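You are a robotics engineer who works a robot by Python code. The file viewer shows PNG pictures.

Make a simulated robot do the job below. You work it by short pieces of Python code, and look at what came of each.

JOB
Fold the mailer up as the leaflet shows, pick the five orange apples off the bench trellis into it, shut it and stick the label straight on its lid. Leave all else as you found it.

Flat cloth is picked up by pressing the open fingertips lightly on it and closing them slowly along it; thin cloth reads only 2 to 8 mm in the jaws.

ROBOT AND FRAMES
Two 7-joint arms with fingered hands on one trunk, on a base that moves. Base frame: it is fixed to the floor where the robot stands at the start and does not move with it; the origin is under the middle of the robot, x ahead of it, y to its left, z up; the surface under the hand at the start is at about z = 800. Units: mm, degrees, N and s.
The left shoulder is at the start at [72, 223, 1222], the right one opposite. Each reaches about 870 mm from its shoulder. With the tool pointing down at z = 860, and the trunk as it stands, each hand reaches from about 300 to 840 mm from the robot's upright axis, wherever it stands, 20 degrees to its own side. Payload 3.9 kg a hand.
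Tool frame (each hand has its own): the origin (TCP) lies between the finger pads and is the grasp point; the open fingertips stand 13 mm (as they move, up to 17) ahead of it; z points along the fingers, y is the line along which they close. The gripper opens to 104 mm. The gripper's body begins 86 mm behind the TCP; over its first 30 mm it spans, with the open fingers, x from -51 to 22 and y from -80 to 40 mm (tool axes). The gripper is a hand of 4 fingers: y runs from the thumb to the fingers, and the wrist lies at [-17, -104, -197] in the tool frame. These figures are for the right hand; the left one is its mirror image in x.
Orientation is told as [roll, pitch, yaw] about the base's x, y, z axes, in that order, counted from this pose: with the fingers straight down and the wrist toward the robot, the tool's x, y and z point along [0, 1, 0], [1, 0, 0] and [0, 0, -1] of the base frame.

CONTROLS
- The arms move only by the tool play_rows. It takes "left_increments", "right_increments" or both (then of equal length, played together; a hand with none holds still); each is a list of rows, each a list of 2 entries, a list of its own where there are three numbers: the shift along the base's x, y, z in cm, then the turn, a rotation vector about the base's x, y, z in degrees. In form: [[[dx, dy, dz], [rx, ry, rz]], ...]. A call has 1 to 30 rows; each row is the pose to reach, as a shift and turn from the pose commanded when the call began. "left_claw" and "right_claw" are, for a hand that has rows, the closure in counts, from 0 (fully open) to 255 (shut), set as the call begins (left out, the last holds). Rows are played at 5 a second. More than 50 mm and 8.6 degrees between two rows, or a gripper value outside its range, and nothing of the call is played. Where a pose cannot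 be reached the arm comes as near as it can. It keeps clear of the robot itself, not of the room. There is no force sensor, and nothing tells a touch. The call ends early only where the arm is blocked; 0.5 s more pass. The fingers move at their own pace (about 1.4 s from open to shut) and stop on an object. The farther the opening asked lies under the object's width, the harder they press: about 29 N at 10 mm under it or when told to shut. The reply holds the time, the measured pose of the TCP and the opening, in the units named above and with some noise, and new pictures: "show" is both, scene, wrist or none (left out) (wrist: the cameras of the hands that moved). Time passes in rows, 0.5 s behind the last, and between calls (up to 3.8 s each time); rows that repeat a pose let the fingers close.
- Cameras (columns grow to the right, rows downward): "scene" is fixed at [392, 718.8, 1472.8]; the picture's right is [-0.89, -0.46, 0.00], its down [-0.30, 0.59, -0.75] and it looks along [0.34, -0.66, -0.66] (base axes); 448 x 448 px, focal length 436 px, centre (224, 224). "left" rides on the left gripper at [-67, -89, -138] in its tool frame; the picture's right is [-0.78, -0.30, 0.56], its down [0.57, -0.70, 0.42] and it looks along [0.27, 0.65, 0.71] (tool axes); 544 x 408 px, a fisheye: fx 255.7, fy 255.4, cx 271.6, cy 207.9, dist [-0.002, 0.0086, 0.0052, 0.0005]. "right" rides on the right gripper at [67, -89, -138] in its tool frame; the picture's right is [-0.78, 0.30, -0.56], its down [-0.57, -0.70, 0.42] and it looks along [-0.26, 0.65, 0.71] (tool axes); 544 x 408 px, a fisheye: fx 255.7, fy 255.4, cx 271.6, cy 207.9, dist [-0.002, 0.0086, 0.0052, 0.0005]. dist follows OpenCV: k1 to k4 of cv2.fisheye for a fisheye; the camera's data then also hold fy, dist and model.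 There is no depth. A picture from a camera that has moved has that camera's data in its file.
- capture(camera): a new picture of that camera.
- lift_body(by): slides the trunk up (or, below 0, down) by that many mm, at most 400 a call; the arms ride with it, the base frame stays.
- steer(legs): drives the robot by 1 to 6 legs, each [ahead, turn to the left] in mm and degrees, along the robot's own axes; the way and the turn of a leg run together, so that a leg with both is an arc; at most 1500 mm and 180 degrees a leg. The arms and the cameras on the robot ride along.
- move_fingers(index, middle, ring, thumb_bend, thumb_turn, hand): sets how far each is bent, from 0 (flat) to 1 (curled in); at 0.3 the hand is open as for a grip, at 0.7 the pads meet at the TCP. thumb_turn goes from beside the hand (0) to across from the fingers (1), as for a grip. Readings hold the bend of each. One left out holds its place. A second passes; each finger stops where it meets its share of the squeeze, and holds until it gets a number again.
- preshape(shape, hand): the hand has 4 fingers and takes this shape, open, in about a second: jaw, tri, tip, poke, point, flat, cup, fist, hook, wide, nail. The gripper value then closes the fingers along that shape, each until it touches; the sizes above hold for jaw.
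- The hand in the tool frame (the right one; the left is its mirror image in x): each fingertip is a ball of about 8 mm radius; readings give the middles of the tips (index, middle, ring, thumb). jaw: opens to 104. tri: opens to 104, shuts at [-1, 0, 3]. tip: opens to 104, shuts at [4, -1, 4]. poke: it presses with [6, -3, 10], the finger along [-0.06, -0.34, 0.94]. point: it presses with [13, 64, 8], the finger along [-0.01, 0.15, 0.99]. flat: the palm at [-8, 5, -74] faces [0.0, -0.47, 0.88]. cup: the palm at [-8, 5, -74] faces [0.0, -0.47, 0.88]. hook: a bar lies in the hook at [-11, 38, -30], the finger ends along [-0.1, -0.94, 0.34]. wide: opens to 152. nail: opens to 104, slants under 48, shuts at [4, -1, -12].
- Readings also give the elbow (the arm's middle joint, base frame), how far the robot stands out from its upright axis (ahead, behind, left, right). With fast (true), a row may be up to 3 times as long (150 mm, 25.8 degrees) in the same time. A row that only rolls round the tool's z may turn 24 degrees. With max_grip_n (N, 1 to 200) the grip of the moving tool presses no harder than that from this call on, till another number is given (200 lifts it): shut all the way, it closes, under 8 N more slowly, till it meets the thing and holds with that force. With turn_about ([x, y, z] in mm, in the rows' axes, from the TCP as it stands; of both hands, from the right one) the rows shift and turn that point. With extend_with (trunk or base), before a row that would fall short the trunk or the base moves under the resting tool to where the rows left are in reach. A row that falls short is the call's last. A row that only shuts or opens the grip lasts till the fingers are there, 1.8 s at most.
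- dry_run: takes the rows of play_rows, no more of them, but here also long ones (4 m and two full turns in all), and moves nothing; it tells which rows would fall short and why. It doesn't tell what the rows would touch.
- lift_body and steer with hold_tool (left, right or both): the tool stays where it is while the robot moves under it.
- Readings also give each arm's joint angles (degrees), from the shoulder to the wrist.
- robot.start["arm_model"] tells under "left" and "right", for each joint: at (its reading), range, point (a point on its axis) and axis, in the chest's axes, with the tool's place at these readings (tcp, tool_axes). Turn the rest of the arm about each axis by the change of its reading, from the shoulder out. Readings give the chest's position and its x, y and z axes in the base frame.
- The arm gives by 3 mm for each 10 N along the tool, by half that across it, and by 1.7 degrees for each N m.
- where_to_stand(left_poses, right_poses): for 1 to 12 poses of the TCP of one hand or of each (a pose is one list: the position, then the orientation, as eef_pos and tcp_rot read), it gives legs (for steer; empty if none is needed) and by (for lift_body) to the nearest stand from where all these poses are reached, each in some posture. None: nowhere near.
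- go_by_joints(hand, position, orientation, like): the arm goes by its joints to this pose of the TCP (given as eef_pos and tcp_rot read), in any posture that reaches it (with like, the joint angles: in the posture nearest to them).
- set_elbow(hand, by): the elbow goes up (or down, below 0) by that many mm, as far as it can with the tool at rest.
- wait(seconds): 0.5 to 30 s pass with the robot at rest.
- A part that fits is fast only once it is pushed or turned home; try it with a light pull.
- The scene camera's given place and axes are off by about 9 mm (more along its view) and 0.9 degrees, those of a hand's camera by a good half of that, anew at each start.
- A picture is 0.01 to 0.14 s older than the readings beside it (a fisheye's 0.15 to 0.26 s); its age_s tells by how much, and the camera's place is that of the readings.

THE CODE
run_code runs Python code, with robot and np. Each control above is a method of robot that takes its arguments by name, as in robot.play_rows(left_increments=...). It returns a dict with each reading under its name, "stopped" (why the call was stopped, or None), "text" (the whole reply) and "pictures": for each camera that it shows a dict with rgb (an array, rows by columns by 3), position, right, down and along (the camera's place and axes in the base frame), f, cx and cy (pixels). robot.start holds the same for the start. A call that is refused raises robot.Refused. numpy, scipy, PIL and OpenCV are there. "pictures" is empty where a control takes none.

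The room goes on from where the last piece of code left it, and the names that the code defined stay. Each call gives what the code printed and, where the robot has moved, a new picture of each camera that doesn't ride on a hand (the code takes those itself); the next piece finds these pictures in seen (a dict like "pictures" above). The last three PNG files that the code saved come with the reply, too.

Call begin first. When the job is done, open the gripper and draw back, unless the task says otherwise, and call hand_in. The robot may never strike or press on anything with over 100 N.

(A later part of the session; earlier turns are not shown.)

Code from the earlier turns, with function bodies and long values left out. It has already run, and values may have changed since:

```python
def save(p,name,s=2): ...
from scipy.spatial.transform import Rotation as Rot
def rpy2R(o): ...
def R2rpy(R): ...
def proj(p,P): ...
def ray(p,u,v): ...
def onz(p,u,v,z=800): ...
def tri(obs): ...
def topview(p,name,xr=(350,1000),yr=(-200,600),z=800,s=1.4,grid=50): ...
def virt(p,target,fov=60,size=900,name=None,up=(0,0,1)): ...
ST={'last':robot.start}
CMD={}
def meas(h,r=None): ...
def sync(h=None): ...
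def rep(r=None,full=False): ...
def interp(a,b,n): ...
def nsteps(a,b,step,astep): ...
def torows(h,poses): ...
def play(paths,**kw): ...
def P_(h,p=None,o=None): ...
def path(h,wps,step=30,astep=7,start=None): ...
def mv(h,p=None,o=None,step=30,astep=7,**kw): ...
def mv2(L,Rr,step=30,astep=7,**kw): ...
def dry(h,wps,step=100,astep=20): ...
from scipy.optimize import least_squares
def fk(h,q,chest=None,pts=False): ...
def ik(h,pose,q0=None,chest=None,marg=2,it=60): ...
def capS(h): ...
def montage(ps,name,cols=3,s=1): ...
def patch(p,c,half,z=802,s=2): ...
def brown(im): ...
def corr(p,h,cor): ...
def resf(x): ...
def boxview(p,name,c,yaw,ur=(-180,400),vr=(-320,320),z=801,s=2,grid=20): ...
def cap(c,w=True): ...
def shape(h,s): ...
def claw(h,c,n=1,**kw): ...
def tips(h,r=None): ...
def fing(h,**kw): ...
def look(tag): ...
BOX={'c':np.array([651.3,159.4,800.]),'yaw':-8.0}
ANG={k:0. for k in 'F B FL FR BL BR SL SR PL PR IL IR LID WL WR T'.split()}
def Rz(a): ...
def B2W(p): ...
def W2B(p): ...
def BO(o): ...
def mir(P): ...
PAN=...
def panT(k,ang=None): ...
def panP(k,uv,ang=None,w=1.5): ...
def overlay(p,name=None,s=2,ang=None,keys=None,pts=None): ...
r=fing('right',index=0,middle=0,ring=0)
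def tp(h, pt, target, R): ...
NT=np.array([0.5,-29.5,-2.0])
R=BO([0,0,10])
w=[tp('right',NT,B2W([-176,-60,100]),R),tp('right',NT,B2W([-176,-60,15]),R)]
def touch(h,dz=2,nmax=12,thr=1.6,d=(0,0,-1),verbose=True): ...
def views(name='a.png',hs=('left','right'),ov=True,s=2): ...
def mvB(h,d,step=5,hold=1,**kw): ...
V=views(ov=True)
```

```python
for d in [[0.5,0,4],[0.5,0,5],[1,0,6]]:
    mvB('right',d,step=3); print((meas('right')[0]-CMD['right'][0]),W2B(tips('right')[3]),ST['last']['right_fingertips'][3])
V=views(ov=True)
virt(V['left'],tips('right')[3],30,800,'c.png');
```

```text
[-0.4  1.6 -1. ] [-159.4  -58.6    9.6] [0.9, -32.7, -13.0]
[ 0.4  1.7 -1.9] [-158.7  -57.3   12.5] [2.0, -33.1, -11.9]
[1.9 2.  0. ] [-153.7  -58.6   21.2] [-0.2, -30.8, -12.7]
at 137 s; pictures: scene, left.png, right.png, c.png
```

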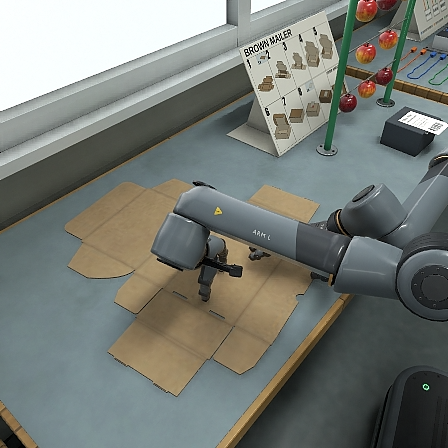

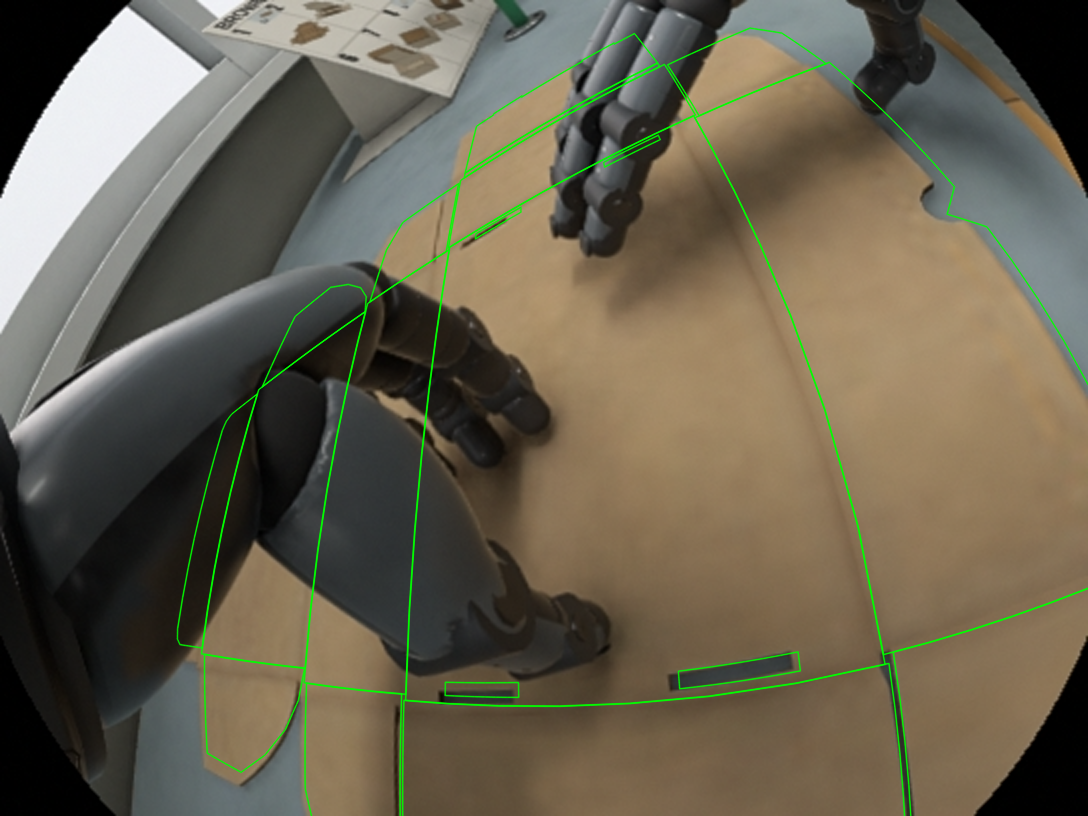

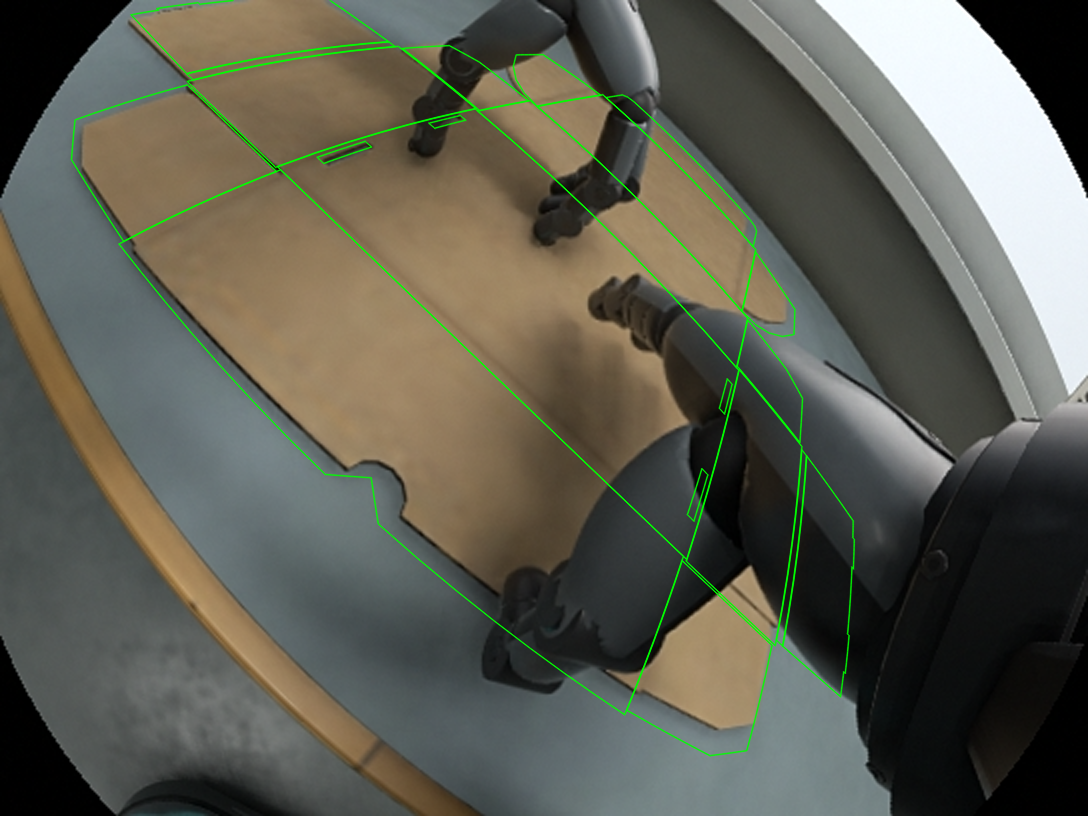

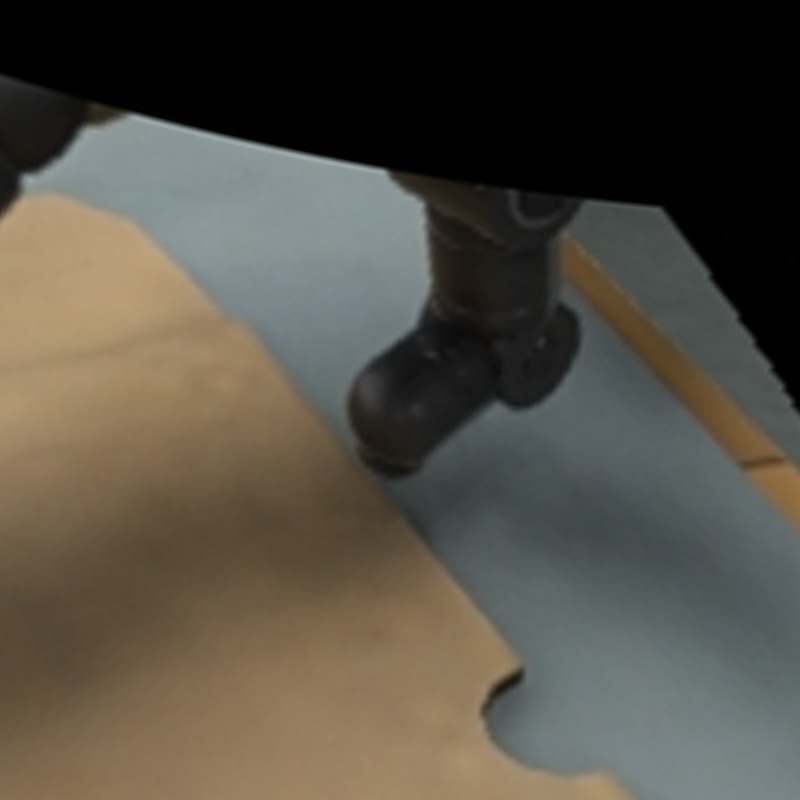

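```python
from scipy.ndimage import map_coordinates, gaussian_filter
from matplotlib.path import Path as MPath
```

```text
Traceback (most recent call last):
  File "code20", line 3, in <module>
    from matplotlib.path import Path as MPath
ModuleNotFoundError: No module named 'matplotlib'
at 137 s; pictures: none, as the robot has not moved
```

```python
from scipy.ndimage import map_coordinates, gaussian_filter
def inpoly(P,poly):
    poly=np.array(poly,float); x,y=P[:,0],P[:,1]; ins=np.zeros(len(P),bool)
    for i in range(len(poly)):
        a,b=poly[i],poly[(i+1)%len(poly)]
        if a[1]==b[1]: continue
        ins^=((a[1]>y)!=(b[1]>y))&(x<(b[0]-a[0])*(y-a[1])/(b[1]-a[1])+a[0])
    return ins
def hitpan(o,D,skip=None):
    # nearest hit distance of rays o+t*D with panels
    ob=W2B(o); Db=D@Rz(BOX['yaw']); T=np.full(len(D),np.inf)
    for k in PAN:
        if k==skip: continue
        R,t=panT(k); ol=(ob-t)@R; Dl=Db@R
        with np.errstate(all='ignore'): s=(1.5-ol[2])/Dl[:,2]
        s=np.nan_to_num(s,nan=-1,posinf=-1,neginf=-1)
        P=ol[:2]+s[:,None]*Dl[:,:2]; ok=(s>0)&inpoly(P,PAN[k][3]); T=np.where(ok&(s<T),s,T)
    return T
def edgesamples(k,sp=7):
    poly=np.array(PAN[k][3],float); out=[]
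    area=np.sum(poly[:,0]*np.roll(poly[:,1],-1)-np.roll(poly[:,0],-1)*poly[:,1])
    for i in range(len(poly)):
        a,b=poly[i],poly[(i+1)%len(poly)]; L=np.linalg.norm(b-a)
        if L<16: continue
        t=(b-a)/L; n=np.array([t[1],-t[0]])*np.sign(area)
        for s in np.arange(4,L-3,sp): out.append((*(a+t*s),*t,*n))
    return np.array(out) if out else np.zeros((0,6))
ES={k:edgesamples(k) for k in PAN}
def getpar(names): return np.array([BOX['c'][0] if n=='x' else BOX['c'][1] if n=='y' else BOX['yaw'] if n=='yaw' else ANG[n] for n in names])
def setpar(names,x):
    for n,v in zip(names,x):
        if n=='x': BOX['c'][0]=v
        elif n=='y': BOX['c'][1]=v
        elif n=='yaw': BOX['yaw']=float(v)
        else: ANG[n]=float(v)
def fit(ps,names=('x','y','yaw'),rng=(12,8,5,3),man=(),keys=None,prior=0.03,auto=True):
    names=list(names); xi=getpar(names)
    Bs=[]
    for p in ps:
        im=p['rgb'].astype(np.float32); b=(im[...,0]-im[...,2])/(im.sum(-1)+40); Bs.append((gaussian_filter(b,0.6),im.mean(-1)))
    for rg in rng:
        M=[]
        for p,(b,lum) in zip(ps if auto else [],Bs):
            for k in (keys or PAN):
                E=ES[k]
                if not len(E): continue
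                P=panP(k,E[:,:2]); D=P-p['position']; d=np.linalg.norm(D,axis=1)
                vis=hitpan(p['position'],D/d[:,None],k)>d-4
                Po=panP(k,E[:,:2]+E[:,4:6]*5); Do=Po-p['position']; vis&=~np.isfinite(hitpan(p['position'],Do/np.linalg.norm(Do,axis=1)[:,None]))
                uv=proj(p,P); tt=proj(p,panP(k,E[:,:2]+E[:,2:4]))-uv; oo=proj(p,Po)-uv
                n=np.c_[tt[:,1],-tt[:,0]]; n/=np.linalg.norm(n,axis=1)[:,None]+1e-9; n*=np.sign((n*oo).sum(1))[:,None]
                Hh,Ww=b.shape; vis&=np.isfinite(uv).all(1)&(uv[:,0]>8)&(uv[:,0]<Ww-8)&(uv[:,1]>8)&(uv[:,1]<Hh-8)
                idx=np.where(vis)[0]
                if not len(idx): continue
                s=np.arange(-rg-3,rg+3.01,0.5); Q=uv[idx,None,:]+s[None,:,None]*n[idx,None,:]
                v=map_coordinates(b,[Q[...,1],Q[...,0]],order=1); l=map_coordinates(lum,[Q[...,1],Q[...,0]],order=1)
                g=v[:,4:-8]-v[:,8:-4]; j=g.argmax(1); a=np.arange(len(idx))
                ok=(v[a,j]>0.08)&(v[a,j+12]<0.02)&(l[a,j]>55)&(l[a,j+12]>65)
                if ok.any(): M.append((p,k,E[idx[ok],:2],uv[idx[ok]]+s[j[ok]+6][:,None]*n[idx[ok]],n[idx[ok]]))
        def f(x):
            setpar(names,x)
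            r=[((proj(p,panP(k,E))-q)*n).sum(1) for p,k,E,q,n in M]
            r+=[(proj(p,panP(k,uvp))[0]-(np.array(px,float)+0.5)/2+0.5)*3 for p,k,uvp,px in man]
            return np.concatenate(r+[(x-xi)*prior])
        sol=least_squares(f,getpar(names),loss='cauchy' if auto else 'linear',f_scale=max(1,rg/4),diff_step=None,x_scale=1.0); setpar(names,sol.x)
        if not auto: break
    cnt={}
    for p,k,E,q,n in M: cnt[k]=cnt.get(k,0)+len(E)
    print('fit',{n:round(float(v),1) for n,v in zip(names,sol.x)},'med res',round(float(np.median(np.abs(sol.fun))),2),cnt)
def look(names=None,hs=('left','right','scene'),ov=True,**kw):
    global V
    V={h:cap(h,w=(i==0)) for i,h in enumerate(hs)}
    if names: fit(list(V.values()),names,**kw)
    show(ov)
def show(ov=True):
    for h,p in V.items():
        if ov: overlay(p,h+'.png')
        else: save(p,h+'.png')
look(['x','y','yaw','F'])
```

```text
fit {'x': 657.2, 'y': 160.7, 'yaw': -6.0, 'F': 0.5} med res 0.5 {'F': 59, 'LID': 3, 'T': 76, 'BL': 33, 'WL': 67, 'FR': 29, 'BR': 11, 'IR': 64, 'FL': 36, 'IL': 53, 'WR': 45}
at 137 s; pictures: scene, left.png, right.png, scene.png
```

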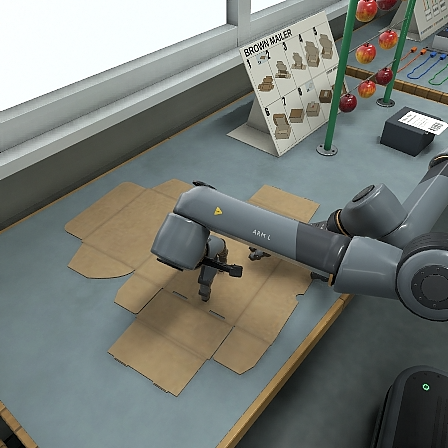

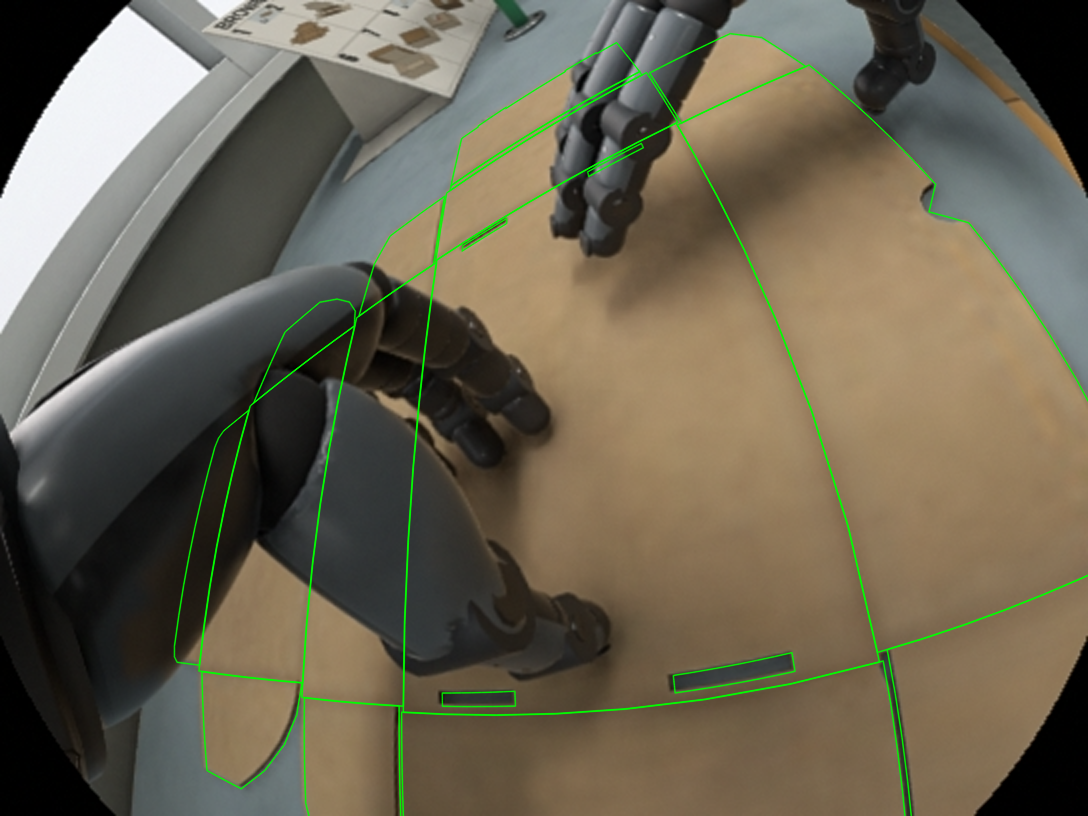

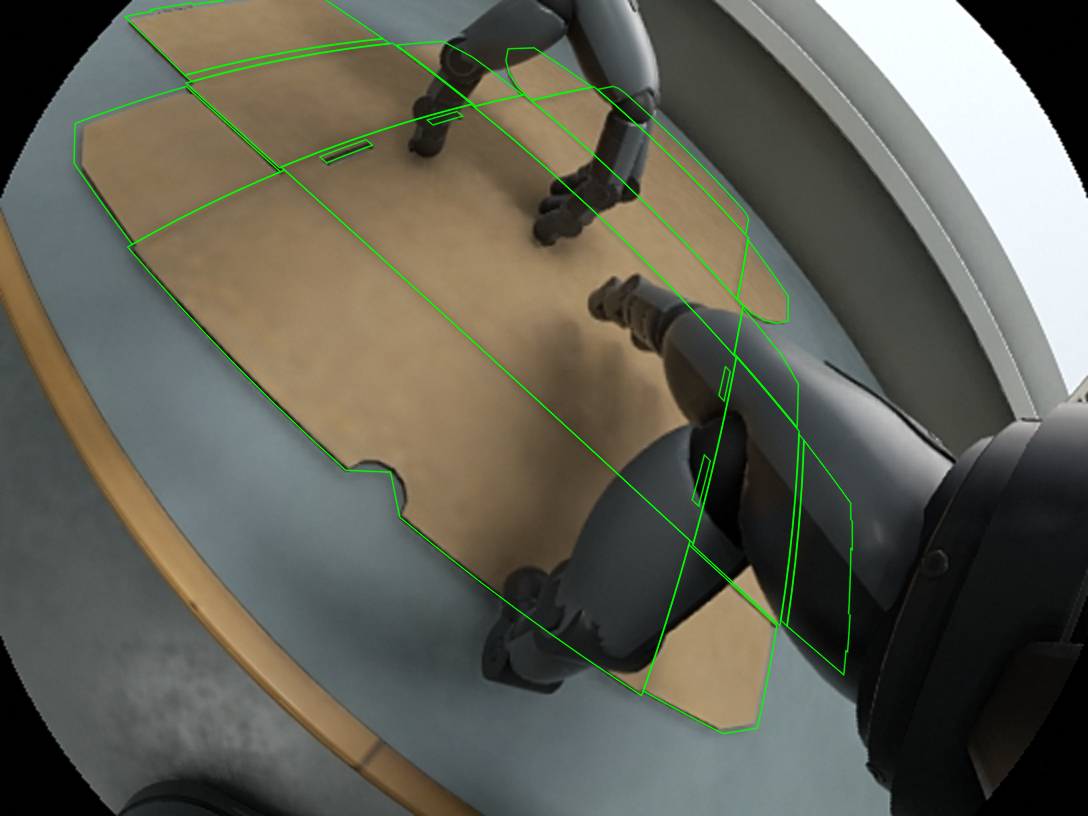

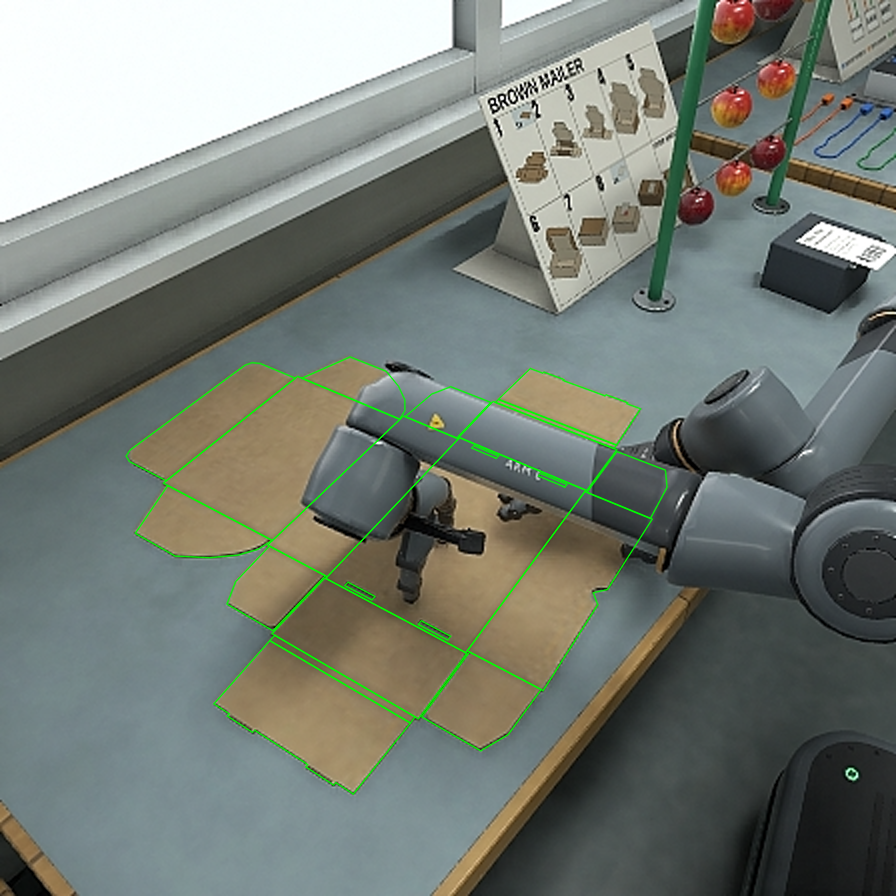

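```python
mvB('left',[0,0,-1.5])
R=BO([0,0,0])
w=[tp('right',NT,B2W([-176,-50,25]),R),tp('right',NT,B2W([-176,28,25]),R),tp('right',NT,B2W([-176,28,2]),R)]
play({'right':path('right',w,step=20)}); rep(full=True)
touch('right',dz=1.5)
print(W2B(tips('left')),W2B(tips('right')))
```

```text
left [671.2 221.  815.6] [  0.2   0.  -78. ] gap 62.1 err [ 1.  -1.4  6.1] [ 0.  -0.2  0. ]
   j [48.5, 20.6, -7.8, 43.6, 61.2, -81.3, -77.4] elb [319.8, 283.7, 1070.3] bend [0.46, 0.47, 0.46, 0.46, 1.0] tips [[-10.4, 38.4, 4.6], [11.3, 38.1, 3.7], [32.9, 39.6, -0.4], [0.3, -39.7, 3.3]]
right [516.7 203.4 798.6] [-0.1 -0.4 -6.2] gap 112.3 err [ 2.3  0.2 -1.4] [-0.1 -0.4 -0.2]
   j [54.1, -7.0, -80.7, 62.6, 14.0, -79.3, 96.1] elb [293.3, -124.6, 1049.2] bend [0.0, 0.0, 0.0, 0.4, 1.0] tips [[15.4, 95.0, -23.8], [-10.8, 105.2, -19.5], [-38.7, 97.1, -24.3], [-0.2, -30.8, -12.7]]
t 140.0 base [1.2, -2.5, 0.1] chest [-1.9, -0.1, 1221.9] stopped None
[514.4 203.2 798.5] [516.  204.3 797. ] -0.2 [821.4 817.3 822.  809.5]
[514.4 203.2 797. ] [516.5 206.  795.7] 0.0 [820.1 816.  820.7 808.2]
[514.4 203.2 795.5] [517.4 204.5 795. ] 0.8 [819.4 815.3 820.  807.3]
[514.4 203.2 794. ] [517.1 204.7 794.7] 2.0 [819.  814.8 819.5 807. ]
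[[ 9.6 21.6 11. ]
 [30.1 28.7 12.1]
 [51.1 33.9 16.4]
 [-4.5 99.2 12.4]] [[ -49.    44.3   19. ]
 [ -38.9   18.    14.8]
 [ -47.1   -9.9   19.5]
 [-174.6   29.4    7. ]]
at 142 s; pictures: scene
```

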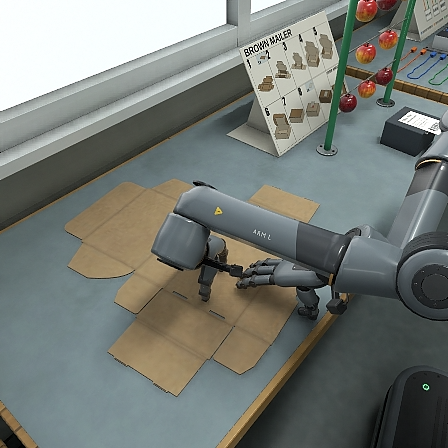

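```python
def st(h='right',i=3): print('cmd',W2B(CMD[h][0]),'err',(meas(h)[0]-CMD[h][0])@Rz(BOX['yaw']),'tipB',W2B(tips(h)[i]),ST['last'][h+'_fingertips'][i],ST['last'][h+'_tcp_rot'])
for i in range(7):
    mvB('right',[3,0,0]); st()
look(['x','y','yaw','F'],ov=False,hs=('left','right'))
virt(V['left'],tips('right')[3],30,800,'c.png');
```

```text
cmd [-143.5   27.5   -6. ] err [0.4 2.  1.4] tipB [-173.9   29.9    8. ] [0.3, -30.8, -12.7] [0.0, -0.2, -6.1]
cmd [-140.5   27.5   -6. ] err [-0.3  2.2  1.4] tipB [-171.6   30.     8. ] [0.3, -30.8, -12.7] [0.0, -0.2, -6.1]
cmd [-137.5   27.5   -6. ] err [1.2 2.2 1.6] tipB [-167.2   30.1    8.2] [0.3, -30.8, -12.7] [0.1, -0.2, -6.1]
cmd [-134.5   27.5   -6. ] err [0.9 2.8 0.1] tipB [-164.4   30.6    6.7] [0.3, -30.8, -12.7] [0.0, -0.2, -6.0]
cmd [-131.5   27.5   -6. ] err [-1.   2.5  2. ] tipB [-164.8   30.2    9.8] [0.2, -32.3, -13.8] [0.2, 0.0, -6.0]
cmd [-128.5   27.5   -6. ] err [-3.5  3.8  2.4] tipB [-164.7   31.     9.5] [-0.3, -32.7, -13.0] [0.2, 0.1, -6.0]
cmd [-125.5   27.5   -6. ] err [-4.1  3.8  2.6] tipB [-164.3   31.     9.4] [-0.2, -34.7, -12.7] [0.2, 0.1, -5.8]
fit {'x': 659.1, 'y': 160.0, 'yaw': -6.0, 'F': 0.6} med res 0.5 {'F': 25, 'LID': 2, 'T': 13, 'BL': 21, 'WL': 54, 'FR': 17, 'BR': 11, 'IR': 40, 'FL': 18, 'IL': 40, 'WR': 27}
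at 147 s; pictures: scene, left.png, right.png, c.png
```

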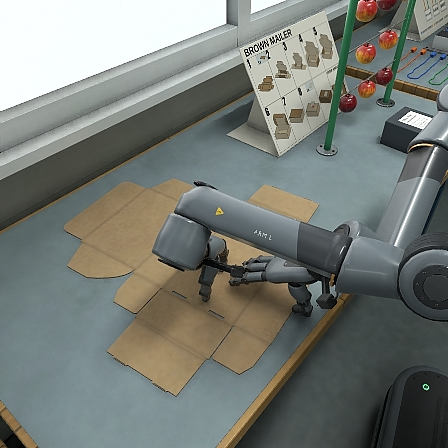

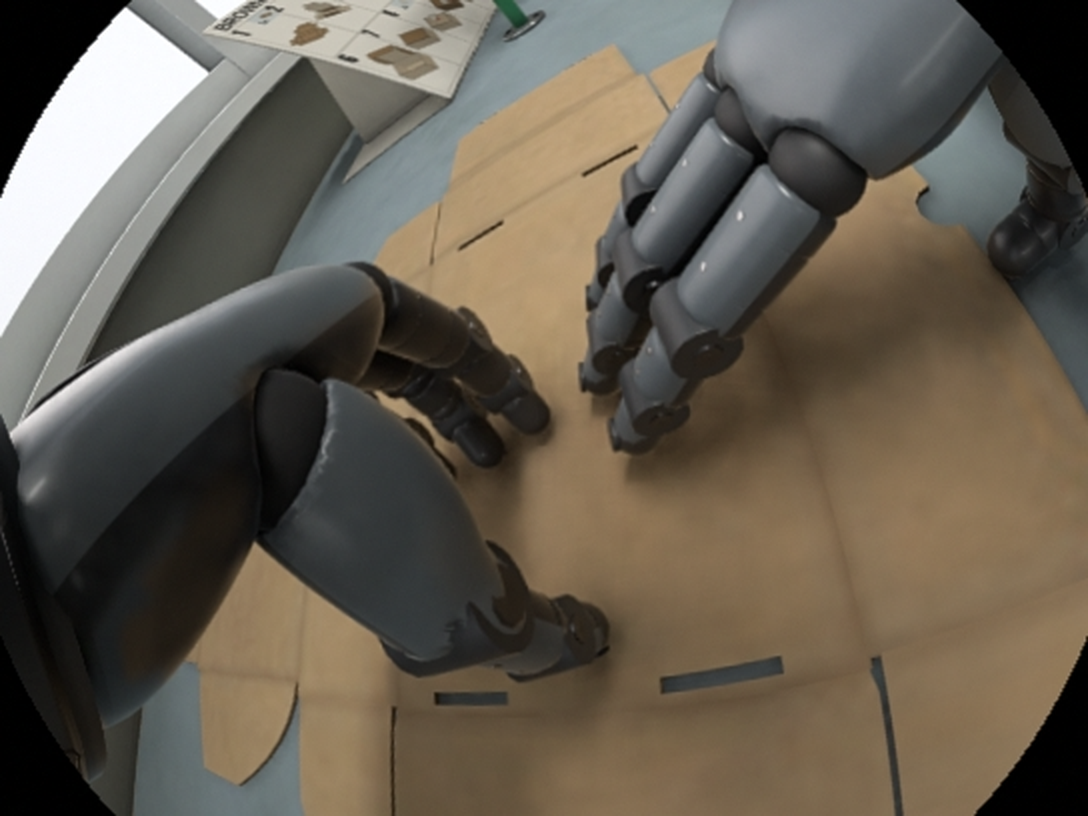

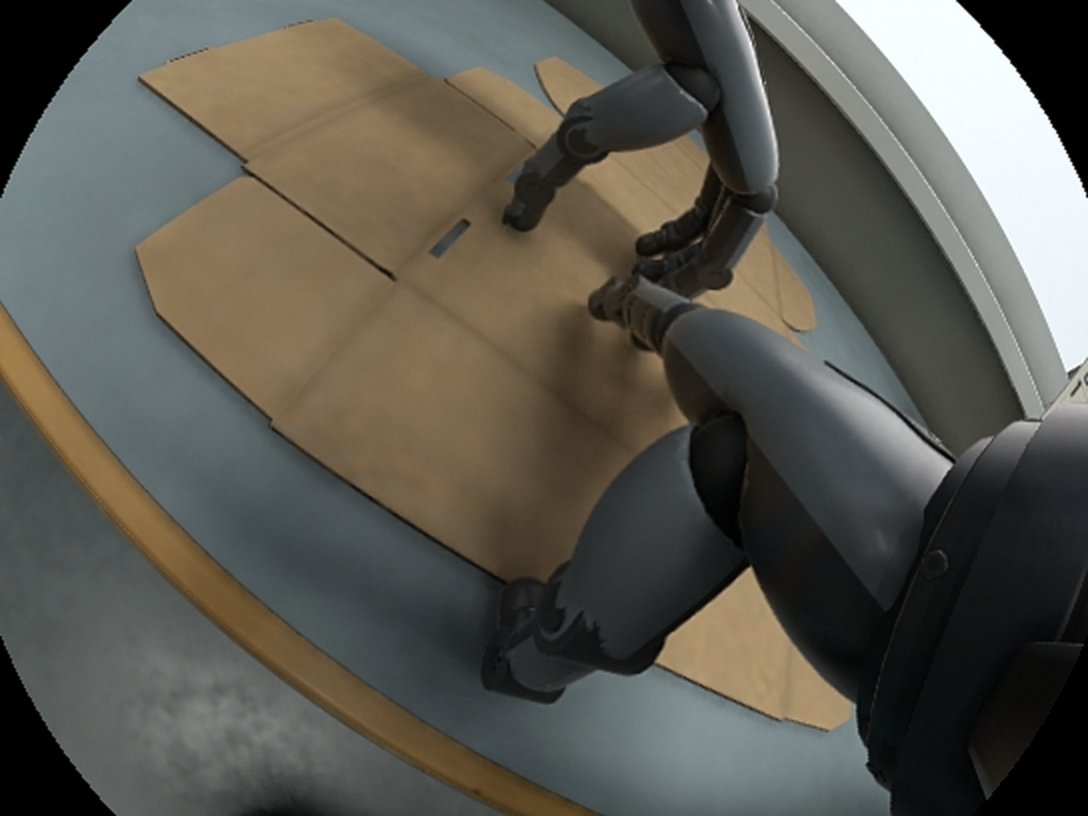

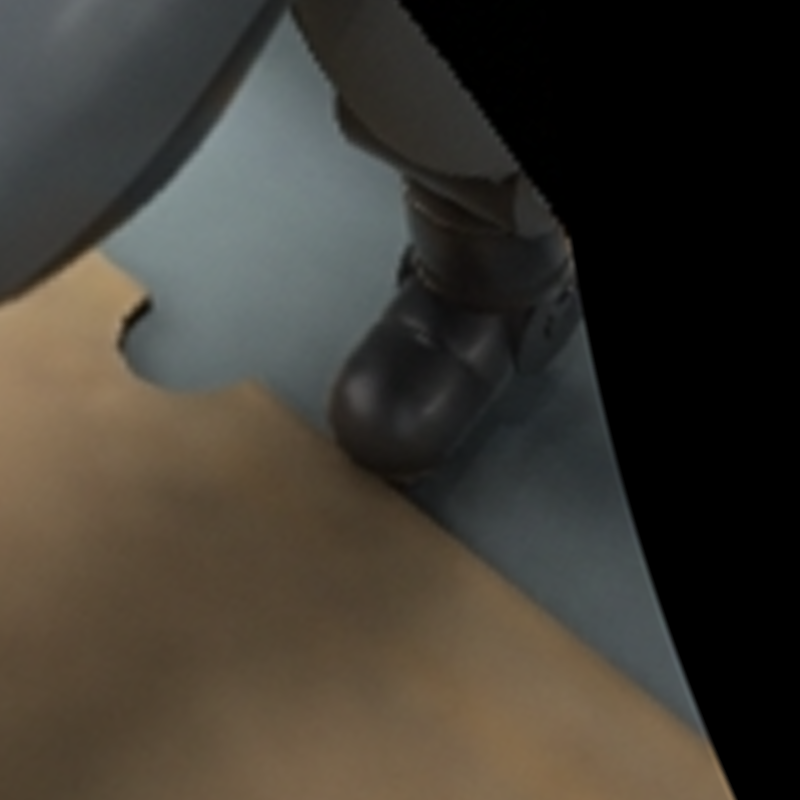

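```python
p0=W2B(CMD['right'][0]); rr=71.
for th in [4,8,12,16,20]:
    t=np.radians(th); mv('right',B2W(p0+[rr*(1-np.cos(t)),0,rr*np.sin(t)]),step=3); st()
ANG['F']=15
look(['x','y','yaw','F'],ov=True,hs=('left','right'))
virt(V['left'],tips('right')[3],30,800,'c.png');
```

```text
cmd [-127.3   28.    -1. ] err [-2.3  1.9 -2. ] tipB [-163.4   30.3    9.4] [0.3, -33.8, -12.4] [0.0, 0.0, -6.1]
cmd [-126.8   28.     3.9] err [-1.2  3.1 -0.7] tipB [-161.8   31.5   15.5] [0.3, -33.8, -12.4] [-0.1, -0.1, -6.1]
cmd [-125.9   28.     8.8] err [-1.4  1.9 -1.6] tipB [-161.5   31.    19.8] [1.1, -34.1, -12.7] [0.1, -0.2, -6.1]
cmd [-124.7   28.    13.6] err [ 2.4  0.6 -0.2] tipB [-153.6   29.5   26.1] [0.8, -31.2, -12.9] [-0.2, -0.4, -6.2]
cmd [-123.2   28.    18.3] err [ 1.6  0.7 -1. ] tipB [-152.8   29.6   30. ] [0.8, -31.2, -12.9] [-0.2, -0.4, -6.2]
fit {'x': 663.0, 'y': 158.6, 'yaw': -5.4, 'F': -0.6} med res 0.49 {'F': 34, 'T': 14, 'BL': 22, 'WL': 56, 'BR': 11, 'IR': 30, 'LID': 1, 'FL': 18, 'IL': 40, 'FR': 14, 'WR': 25}
at 151 s; pictures: scene, left.png, right.png, c.png
```

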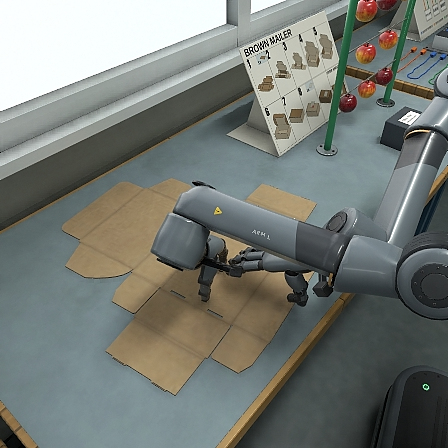

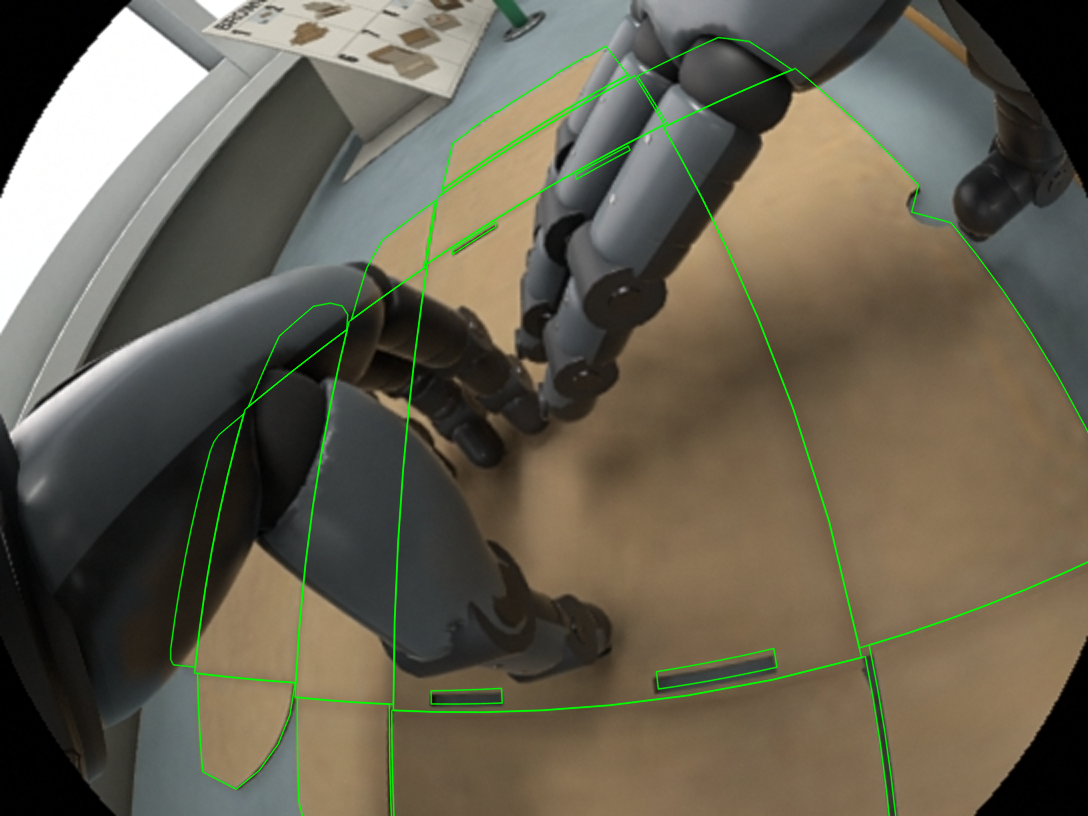

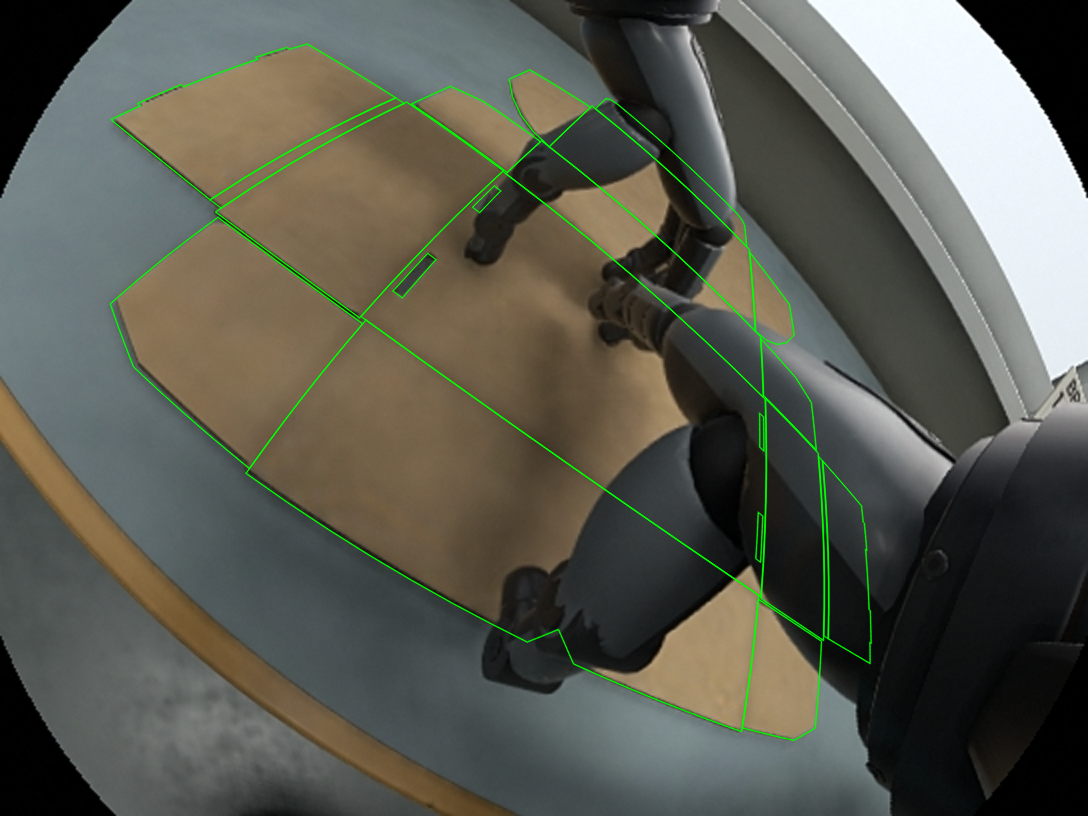

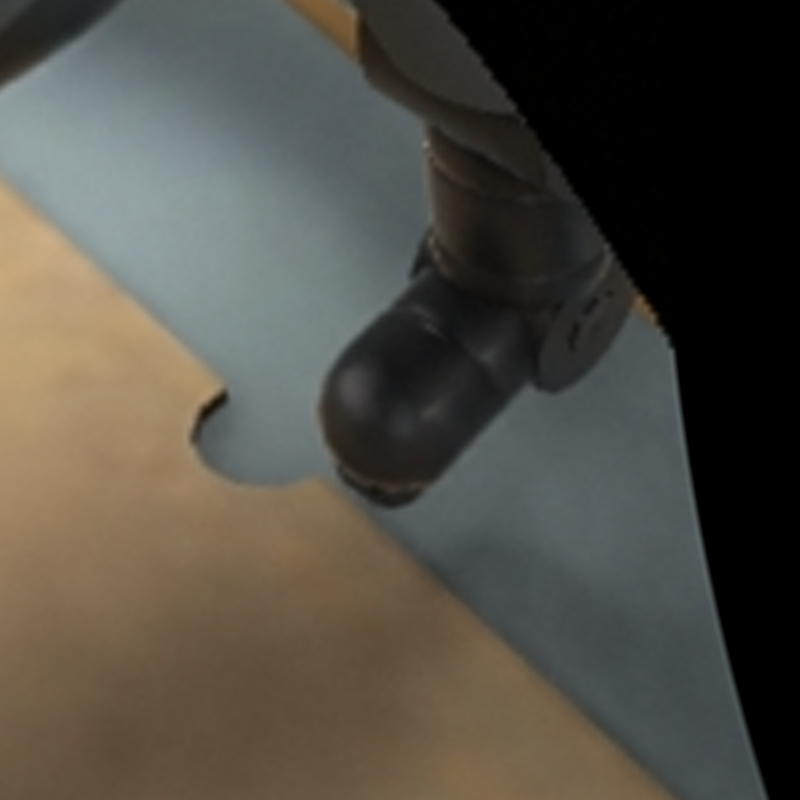

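```python
mv('right',B2W([-140,-90,90]),BO([0,0,0]),step=20) if mvB('right',[-10,0,50],step=20) else None
mvB('left',[0,0,60],step=20)
shape('left','flat');shape('right','flat')
mv('left',B2W([-100,110,70]),BO([0,0,0]))
for h in ['left','right']:
    r=fing(h,index=0.05,ring=0.05); print(r[h+'_fingertips'])
look(['x','y','yaw'])
topview(V['right'],'a.png',xr=(330,600),yr=(-50,450),z=799.5,s=2.4,grid=20)
topview(V['left'],'b.png',xr=(330,600),yr=(-50,450),z=799.5,s=2.4,grid=20)
topview(V['scene'],'c.png',xr=(230,600),yr=(-450,550),z=799.5,s=1.3,grid=50);rep()
```

```text
!! None | ['right hand out of reach, approached as far as the arm can: row 2 (row 2: the arm would meet the other arm; short by 19.0 mm and 0.0 degrees)', "right joints allow a turn about the tool's z of: [0.0, -70.0]"]
[[-15.7, 90.1, -19.3], [11.2, 105.2, -19.4], [38.8, 92.3, -17.8], [-42.0, 56.6, -46.6]]
[[15.5, 90.6, -18.0], [-11.5, 102.2, -15.1], [-37.8, 91.5, -18.2], [41.4, 55.6, -47.7]]
fit {'x': 663.8, 'y': 160.3, 'yaw': -5.4} med res 0.49 {'F': 44, 'LID': 7, 'T': 129, 'FL': 44, 'IL': 104, 'WL': 53, 'WR': 52, 'BL': 19, 'FR': 16, 'BR': 18, 'IR': 40}
left [572.9 296.8 857.5] [ 1.1  1.1 -6.6] gap 36.1 err [ -1.   19.3 -12.5] [ 1.2  1.  -1.2]
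right [547.5 188.8 840.5] [  2.2  -3.4 -10.9] gap 36.5 err [  8.9 -13.    7.6] [ 1.9 -3.3 -4.6]
t 162.6 base [1.2, -2.5, 0.1] chest [0.2, 1.0, 1222.2] stopped None
at 163 s; pictures: scene, a.png, b.png, c.png
```

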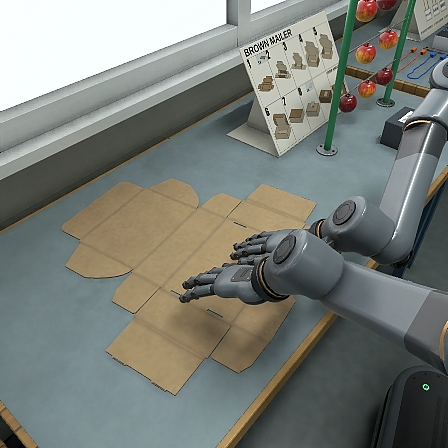

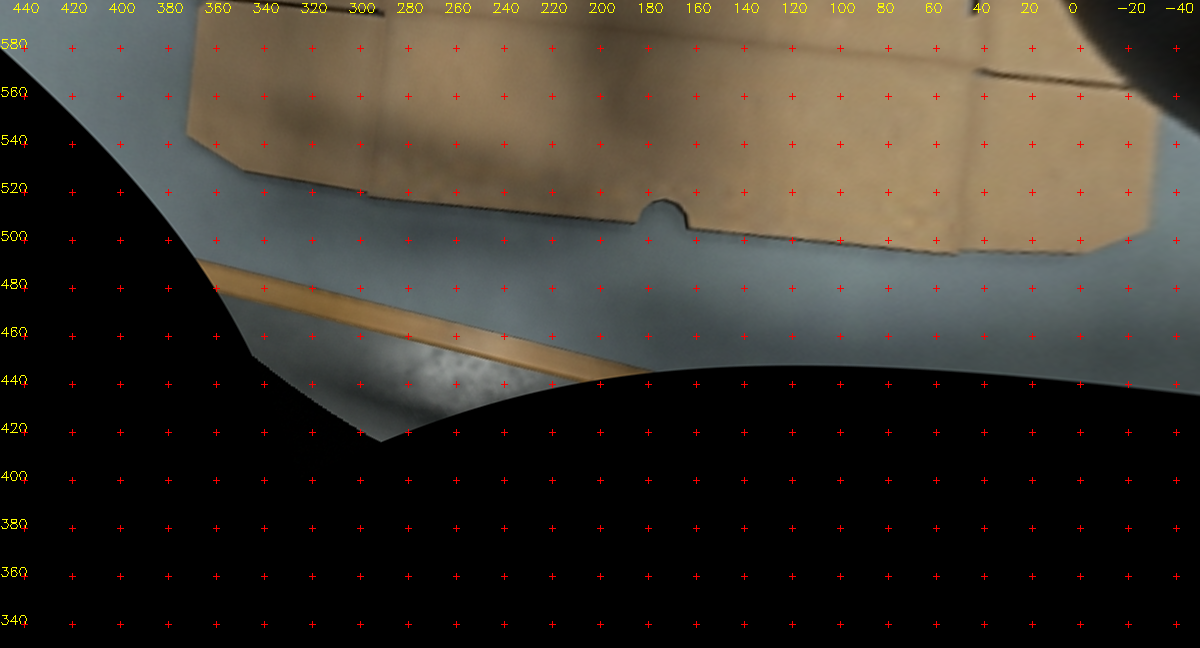

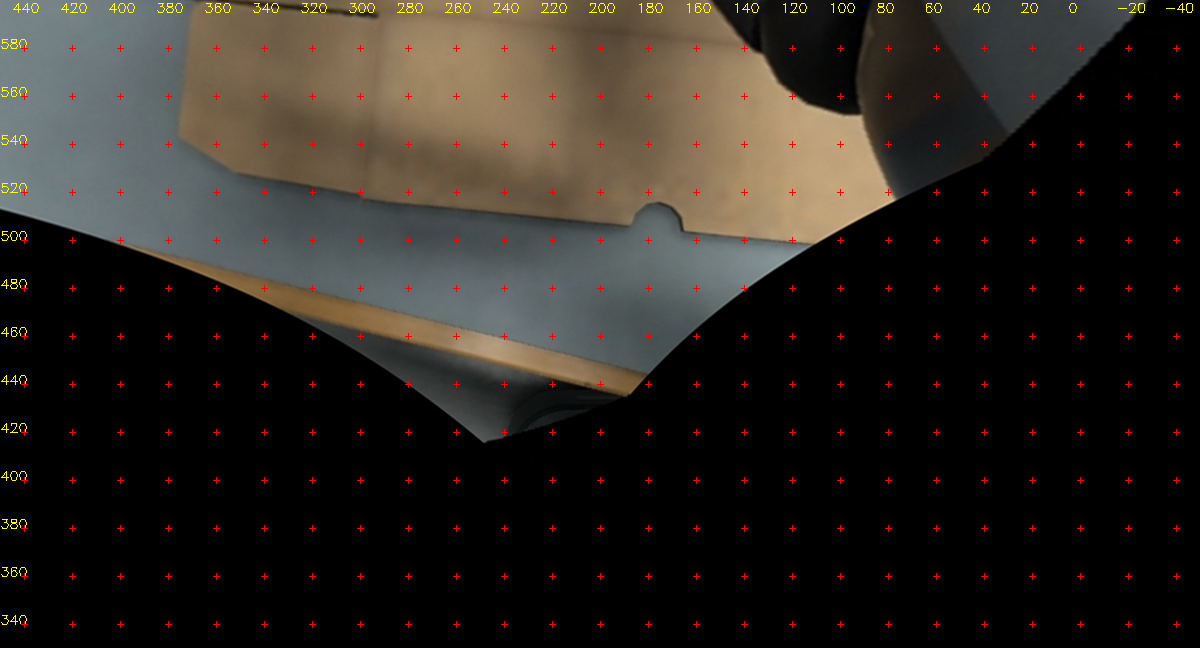

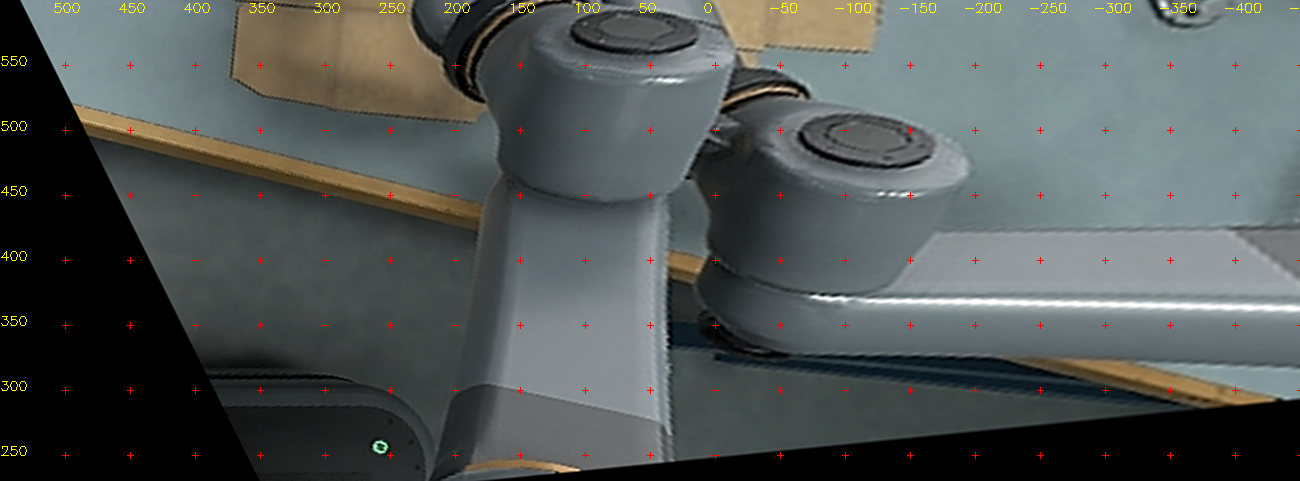

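```python
class Short(Exception): pass
def play(paths,soft=False,**kw):
    n=max(len(v) for v in paths.values())
    paths={h:list(v)+[v[-1]]*(n-len(v)) for h,v in paths.items()}
    for i in range(0,n,30):
        a={h+'_increments':torows(h,v[i:i+30]) for h,v in paths.items()}
        r=robot.play_rows(**a,**kw); ST['last']=r
        if r['stopped'] or 'short' in r['text']:
            print('!!',r['stopped'],'|',[l for l in r['text'].split('\n') if not l.startswith(('left_','right_','chest','stands','trunk','robot x','t:'))])
            for h in paths: sync(h)
            if soft: return False
            rep(full=True); raise Short()
        for h,v in paths.items(): CMD[h]=v[i:i+30][-1]
    return True
try:
    mv2(P_('left',CMD['left'][0]+[0,60,0]),P_('right',CMD['right'][0]+[0,-30,0]),step=15)
finally: rep(full=True)
```

```text
left [572.8 357.2 857.1] [ 1.1  1.1 -6.6] gap 36.1 err [ -1.1  19.7 -12.9] [ 1.2  1.  -1.2]
   j [57.2, 86.7, -92.9, 107.7, 39.1, -25.6, 64.3] elb [195.0, 493.0, 1239.9] bend [0.05, 0.01, 0.04, 0.7, 0.01] tips [[-15.7, 90.1, -19.3], [11.2, 105.2, -19.4], [38.8, 92.3, -17.8], [-42.0, 56.6, -46.6]]
right [547.  158.7 839.8] [  2.2  -3.4 -10.9] gap 36.5 err [  8.4 -13.1   6.9] [ 1.9 -3.3 -4.6]
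   j [72.7, 8.1, -95.1, 79.9, 32.6, -78.5, 114.6] elb [355.9, -172.0, 1129.6] bend [0.05, 0.01, 0.04, 0.7, 0.0] tips [[15.5, 90.6, -18.0], [-11.5, 102.2, -15.1], [-37.8, 91.5, -18.2], [41.4, 55.6, -47.7]]
t 164.0 base [1.2, -2.5, 0.1] chest [0.2, 1.0, 1222.2] stopped None
at 164 s; pictures: scene
```

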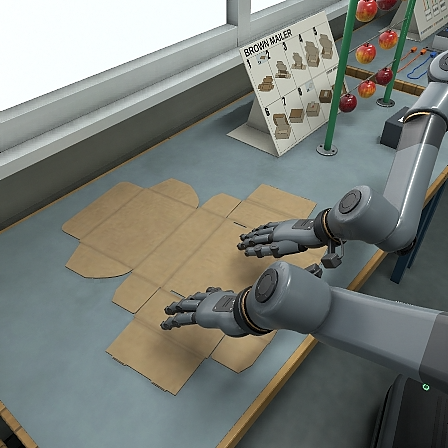

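```python
def extra(r): return [l for l in r['text'].split('\n') if l.strip() and not l.startswith(('left_','right_','chest','stands','trunk travel','robot x','t:','left joints allow','right joints allow'))]
def play(paths,soft=False,tol=12,**kw):
    n=max(len(v) for v in paths.values())
    paths={h:list(v)+[v[-1]]*(n-len(v)) for h,v in paths.items()}
    for i in range(0,n,30):
        a={h+'_increments':torows(h,v[i:i+30]) for h,v in paths.items()}
        r=robot.play_rows(**a,**kw); ST['last']=r; ex=extra(r)
        if ex: print('..',ex)
        if r['stopped'] or 'short' in r['text']:
            print('!!',r['stopped'])
            ST['last']=robot.wait(seconds=1)
            for h in paths: sync(h)
            if soft: return False
            rep(full=True); raise Short()
        for h,v in paths.items(): CMD[h]=v[i:i+30][-1]
        for h in CMD:
            if np.linalg.norm(meas(h)[0]-CMD[h][0])>tol:
                print('!! off',h); rep(full=True); raise Short()
    return True
def syncavg(hs=('left','right'),n=4):
    rs=[robot.wait(seconds=0.5) for i in range(n)]; ST['last']=rs[-1]
    for h in hs: CMD[h]=(np.mean([r[h+'_eef_pos'] for r in rs],0),Rot.from_matrix([meas(h,r)[1] for r in rs]).mean().as_matrix())
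syncavg()
mv('right',[540,30,880],[0,0,-5])
r=robot.set_elbow(hand='left',by=-200); ST['last']=r; print(extra(r))
rep(full=True)
```

```text
[]
left [572.4 357.2 856.2] [ 1.1  1.1 -6.6] gap 36.1 err [-0.1  0.5 -0.3] [-0. -0.  0.]
   j [6.8, 52.6, -16.8, 105.3, 39.2, -58.8, 20.8] elb [129.9, 444.1, 1045.2] bend [0.05, 0.01, 0.04, 0.7, 0.01] tips [[-15.7, 90.1, -19.3], [11.2, 105.2, -19.4], [38.8, 92.3, -17.8], [-42.0, 56.6, -46.6]]
right [539.4  29.5 881.8] [ 0.1  0.  -4.8] gap 36.5 err [-0.6 -0.5  1.8] [ 0.1 -0.   0.2]
   j [73.4, 36.5, -94.6, 108.5, 33.6, -76.0, 107.5] elb [360.6, -307.9, 1175.8] bend [0.05, 0.01, 0.04, 0.7, 0.0] tips [[15.5, 90.6, -18.0], [-11.1, 102.4, -16.4], [-37.8, 91.5, -18.2], [41.4, 55.6, -47.7]]
t 169.8 base [1.2, -2.5, 0.1] chest [0.4, 0.4, 1221.6] stopped None
at 170 s; pictures: scene
```

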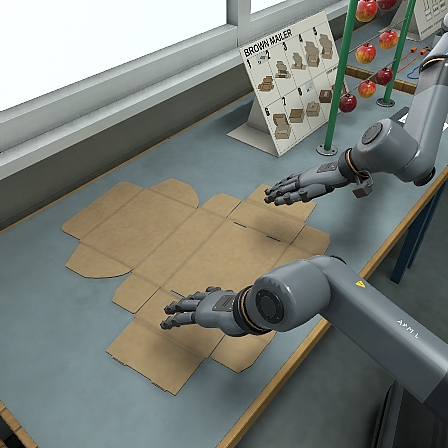

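```python
r=robot.set_elbow(hand='right',by=-150); ST['last']=r
mv2(P_('left',[450,260,960],[0,0,0]),P_('right',[450,-200,960],[0,0,0]))
mv('left',[400,400,980],[0,0,50]); rep(full=True)
p=cap('left'); save(p,'a.png'); topview(p,'b.png',xr=(-600,1000),yr=(-300,1300),z=0,s=0.6,grid=200);
```

```text
left [399.7 401.2 978.7] [-0.4  0.1 50.1] gap 36.1 err [-0.3  1.2 -1.3] [-0.3 -0.2  0.1]
   j [-13.1, 35.4, 4.2, 141.6, 5.8, -106.0, 60.4] elb [30.9, 389.9, 988.0] bend [0.05, 0.01, 0.04, 0.7, 0.01] tips [[-15.7, 90.1, -19.3], [11.2, 105.2, -19.4], [38.8, 92.3, -17.8], [-42.0, 56.6, -46.6]]
right [ 450.2 -200.8  962.2] [-0.1  0.   0. ] gap 36.5 err [ 0.2 -0.8  2.2] [-0.1  0.   0. ]
   j [2.5, 52.0, -24.5, 143.9, 20.5, -87.3, 52.7] elb [109.3, -443.6, 1035.9] bend [0.05, 0.0, 0.04, 0.7, 0.0] tips [[15.5, 90.6, -18.0], [-11.0, 103.9, -17.3], [-37.8, 91.5, -18.2], [41.4, 55.6, -47.7]]
t 175.8 base [1.2, -2.5, 0.1] chest [1.0, -0.0, 1220.9] stopped None
at 176 s; pictures: scene, a.png, b.png
```

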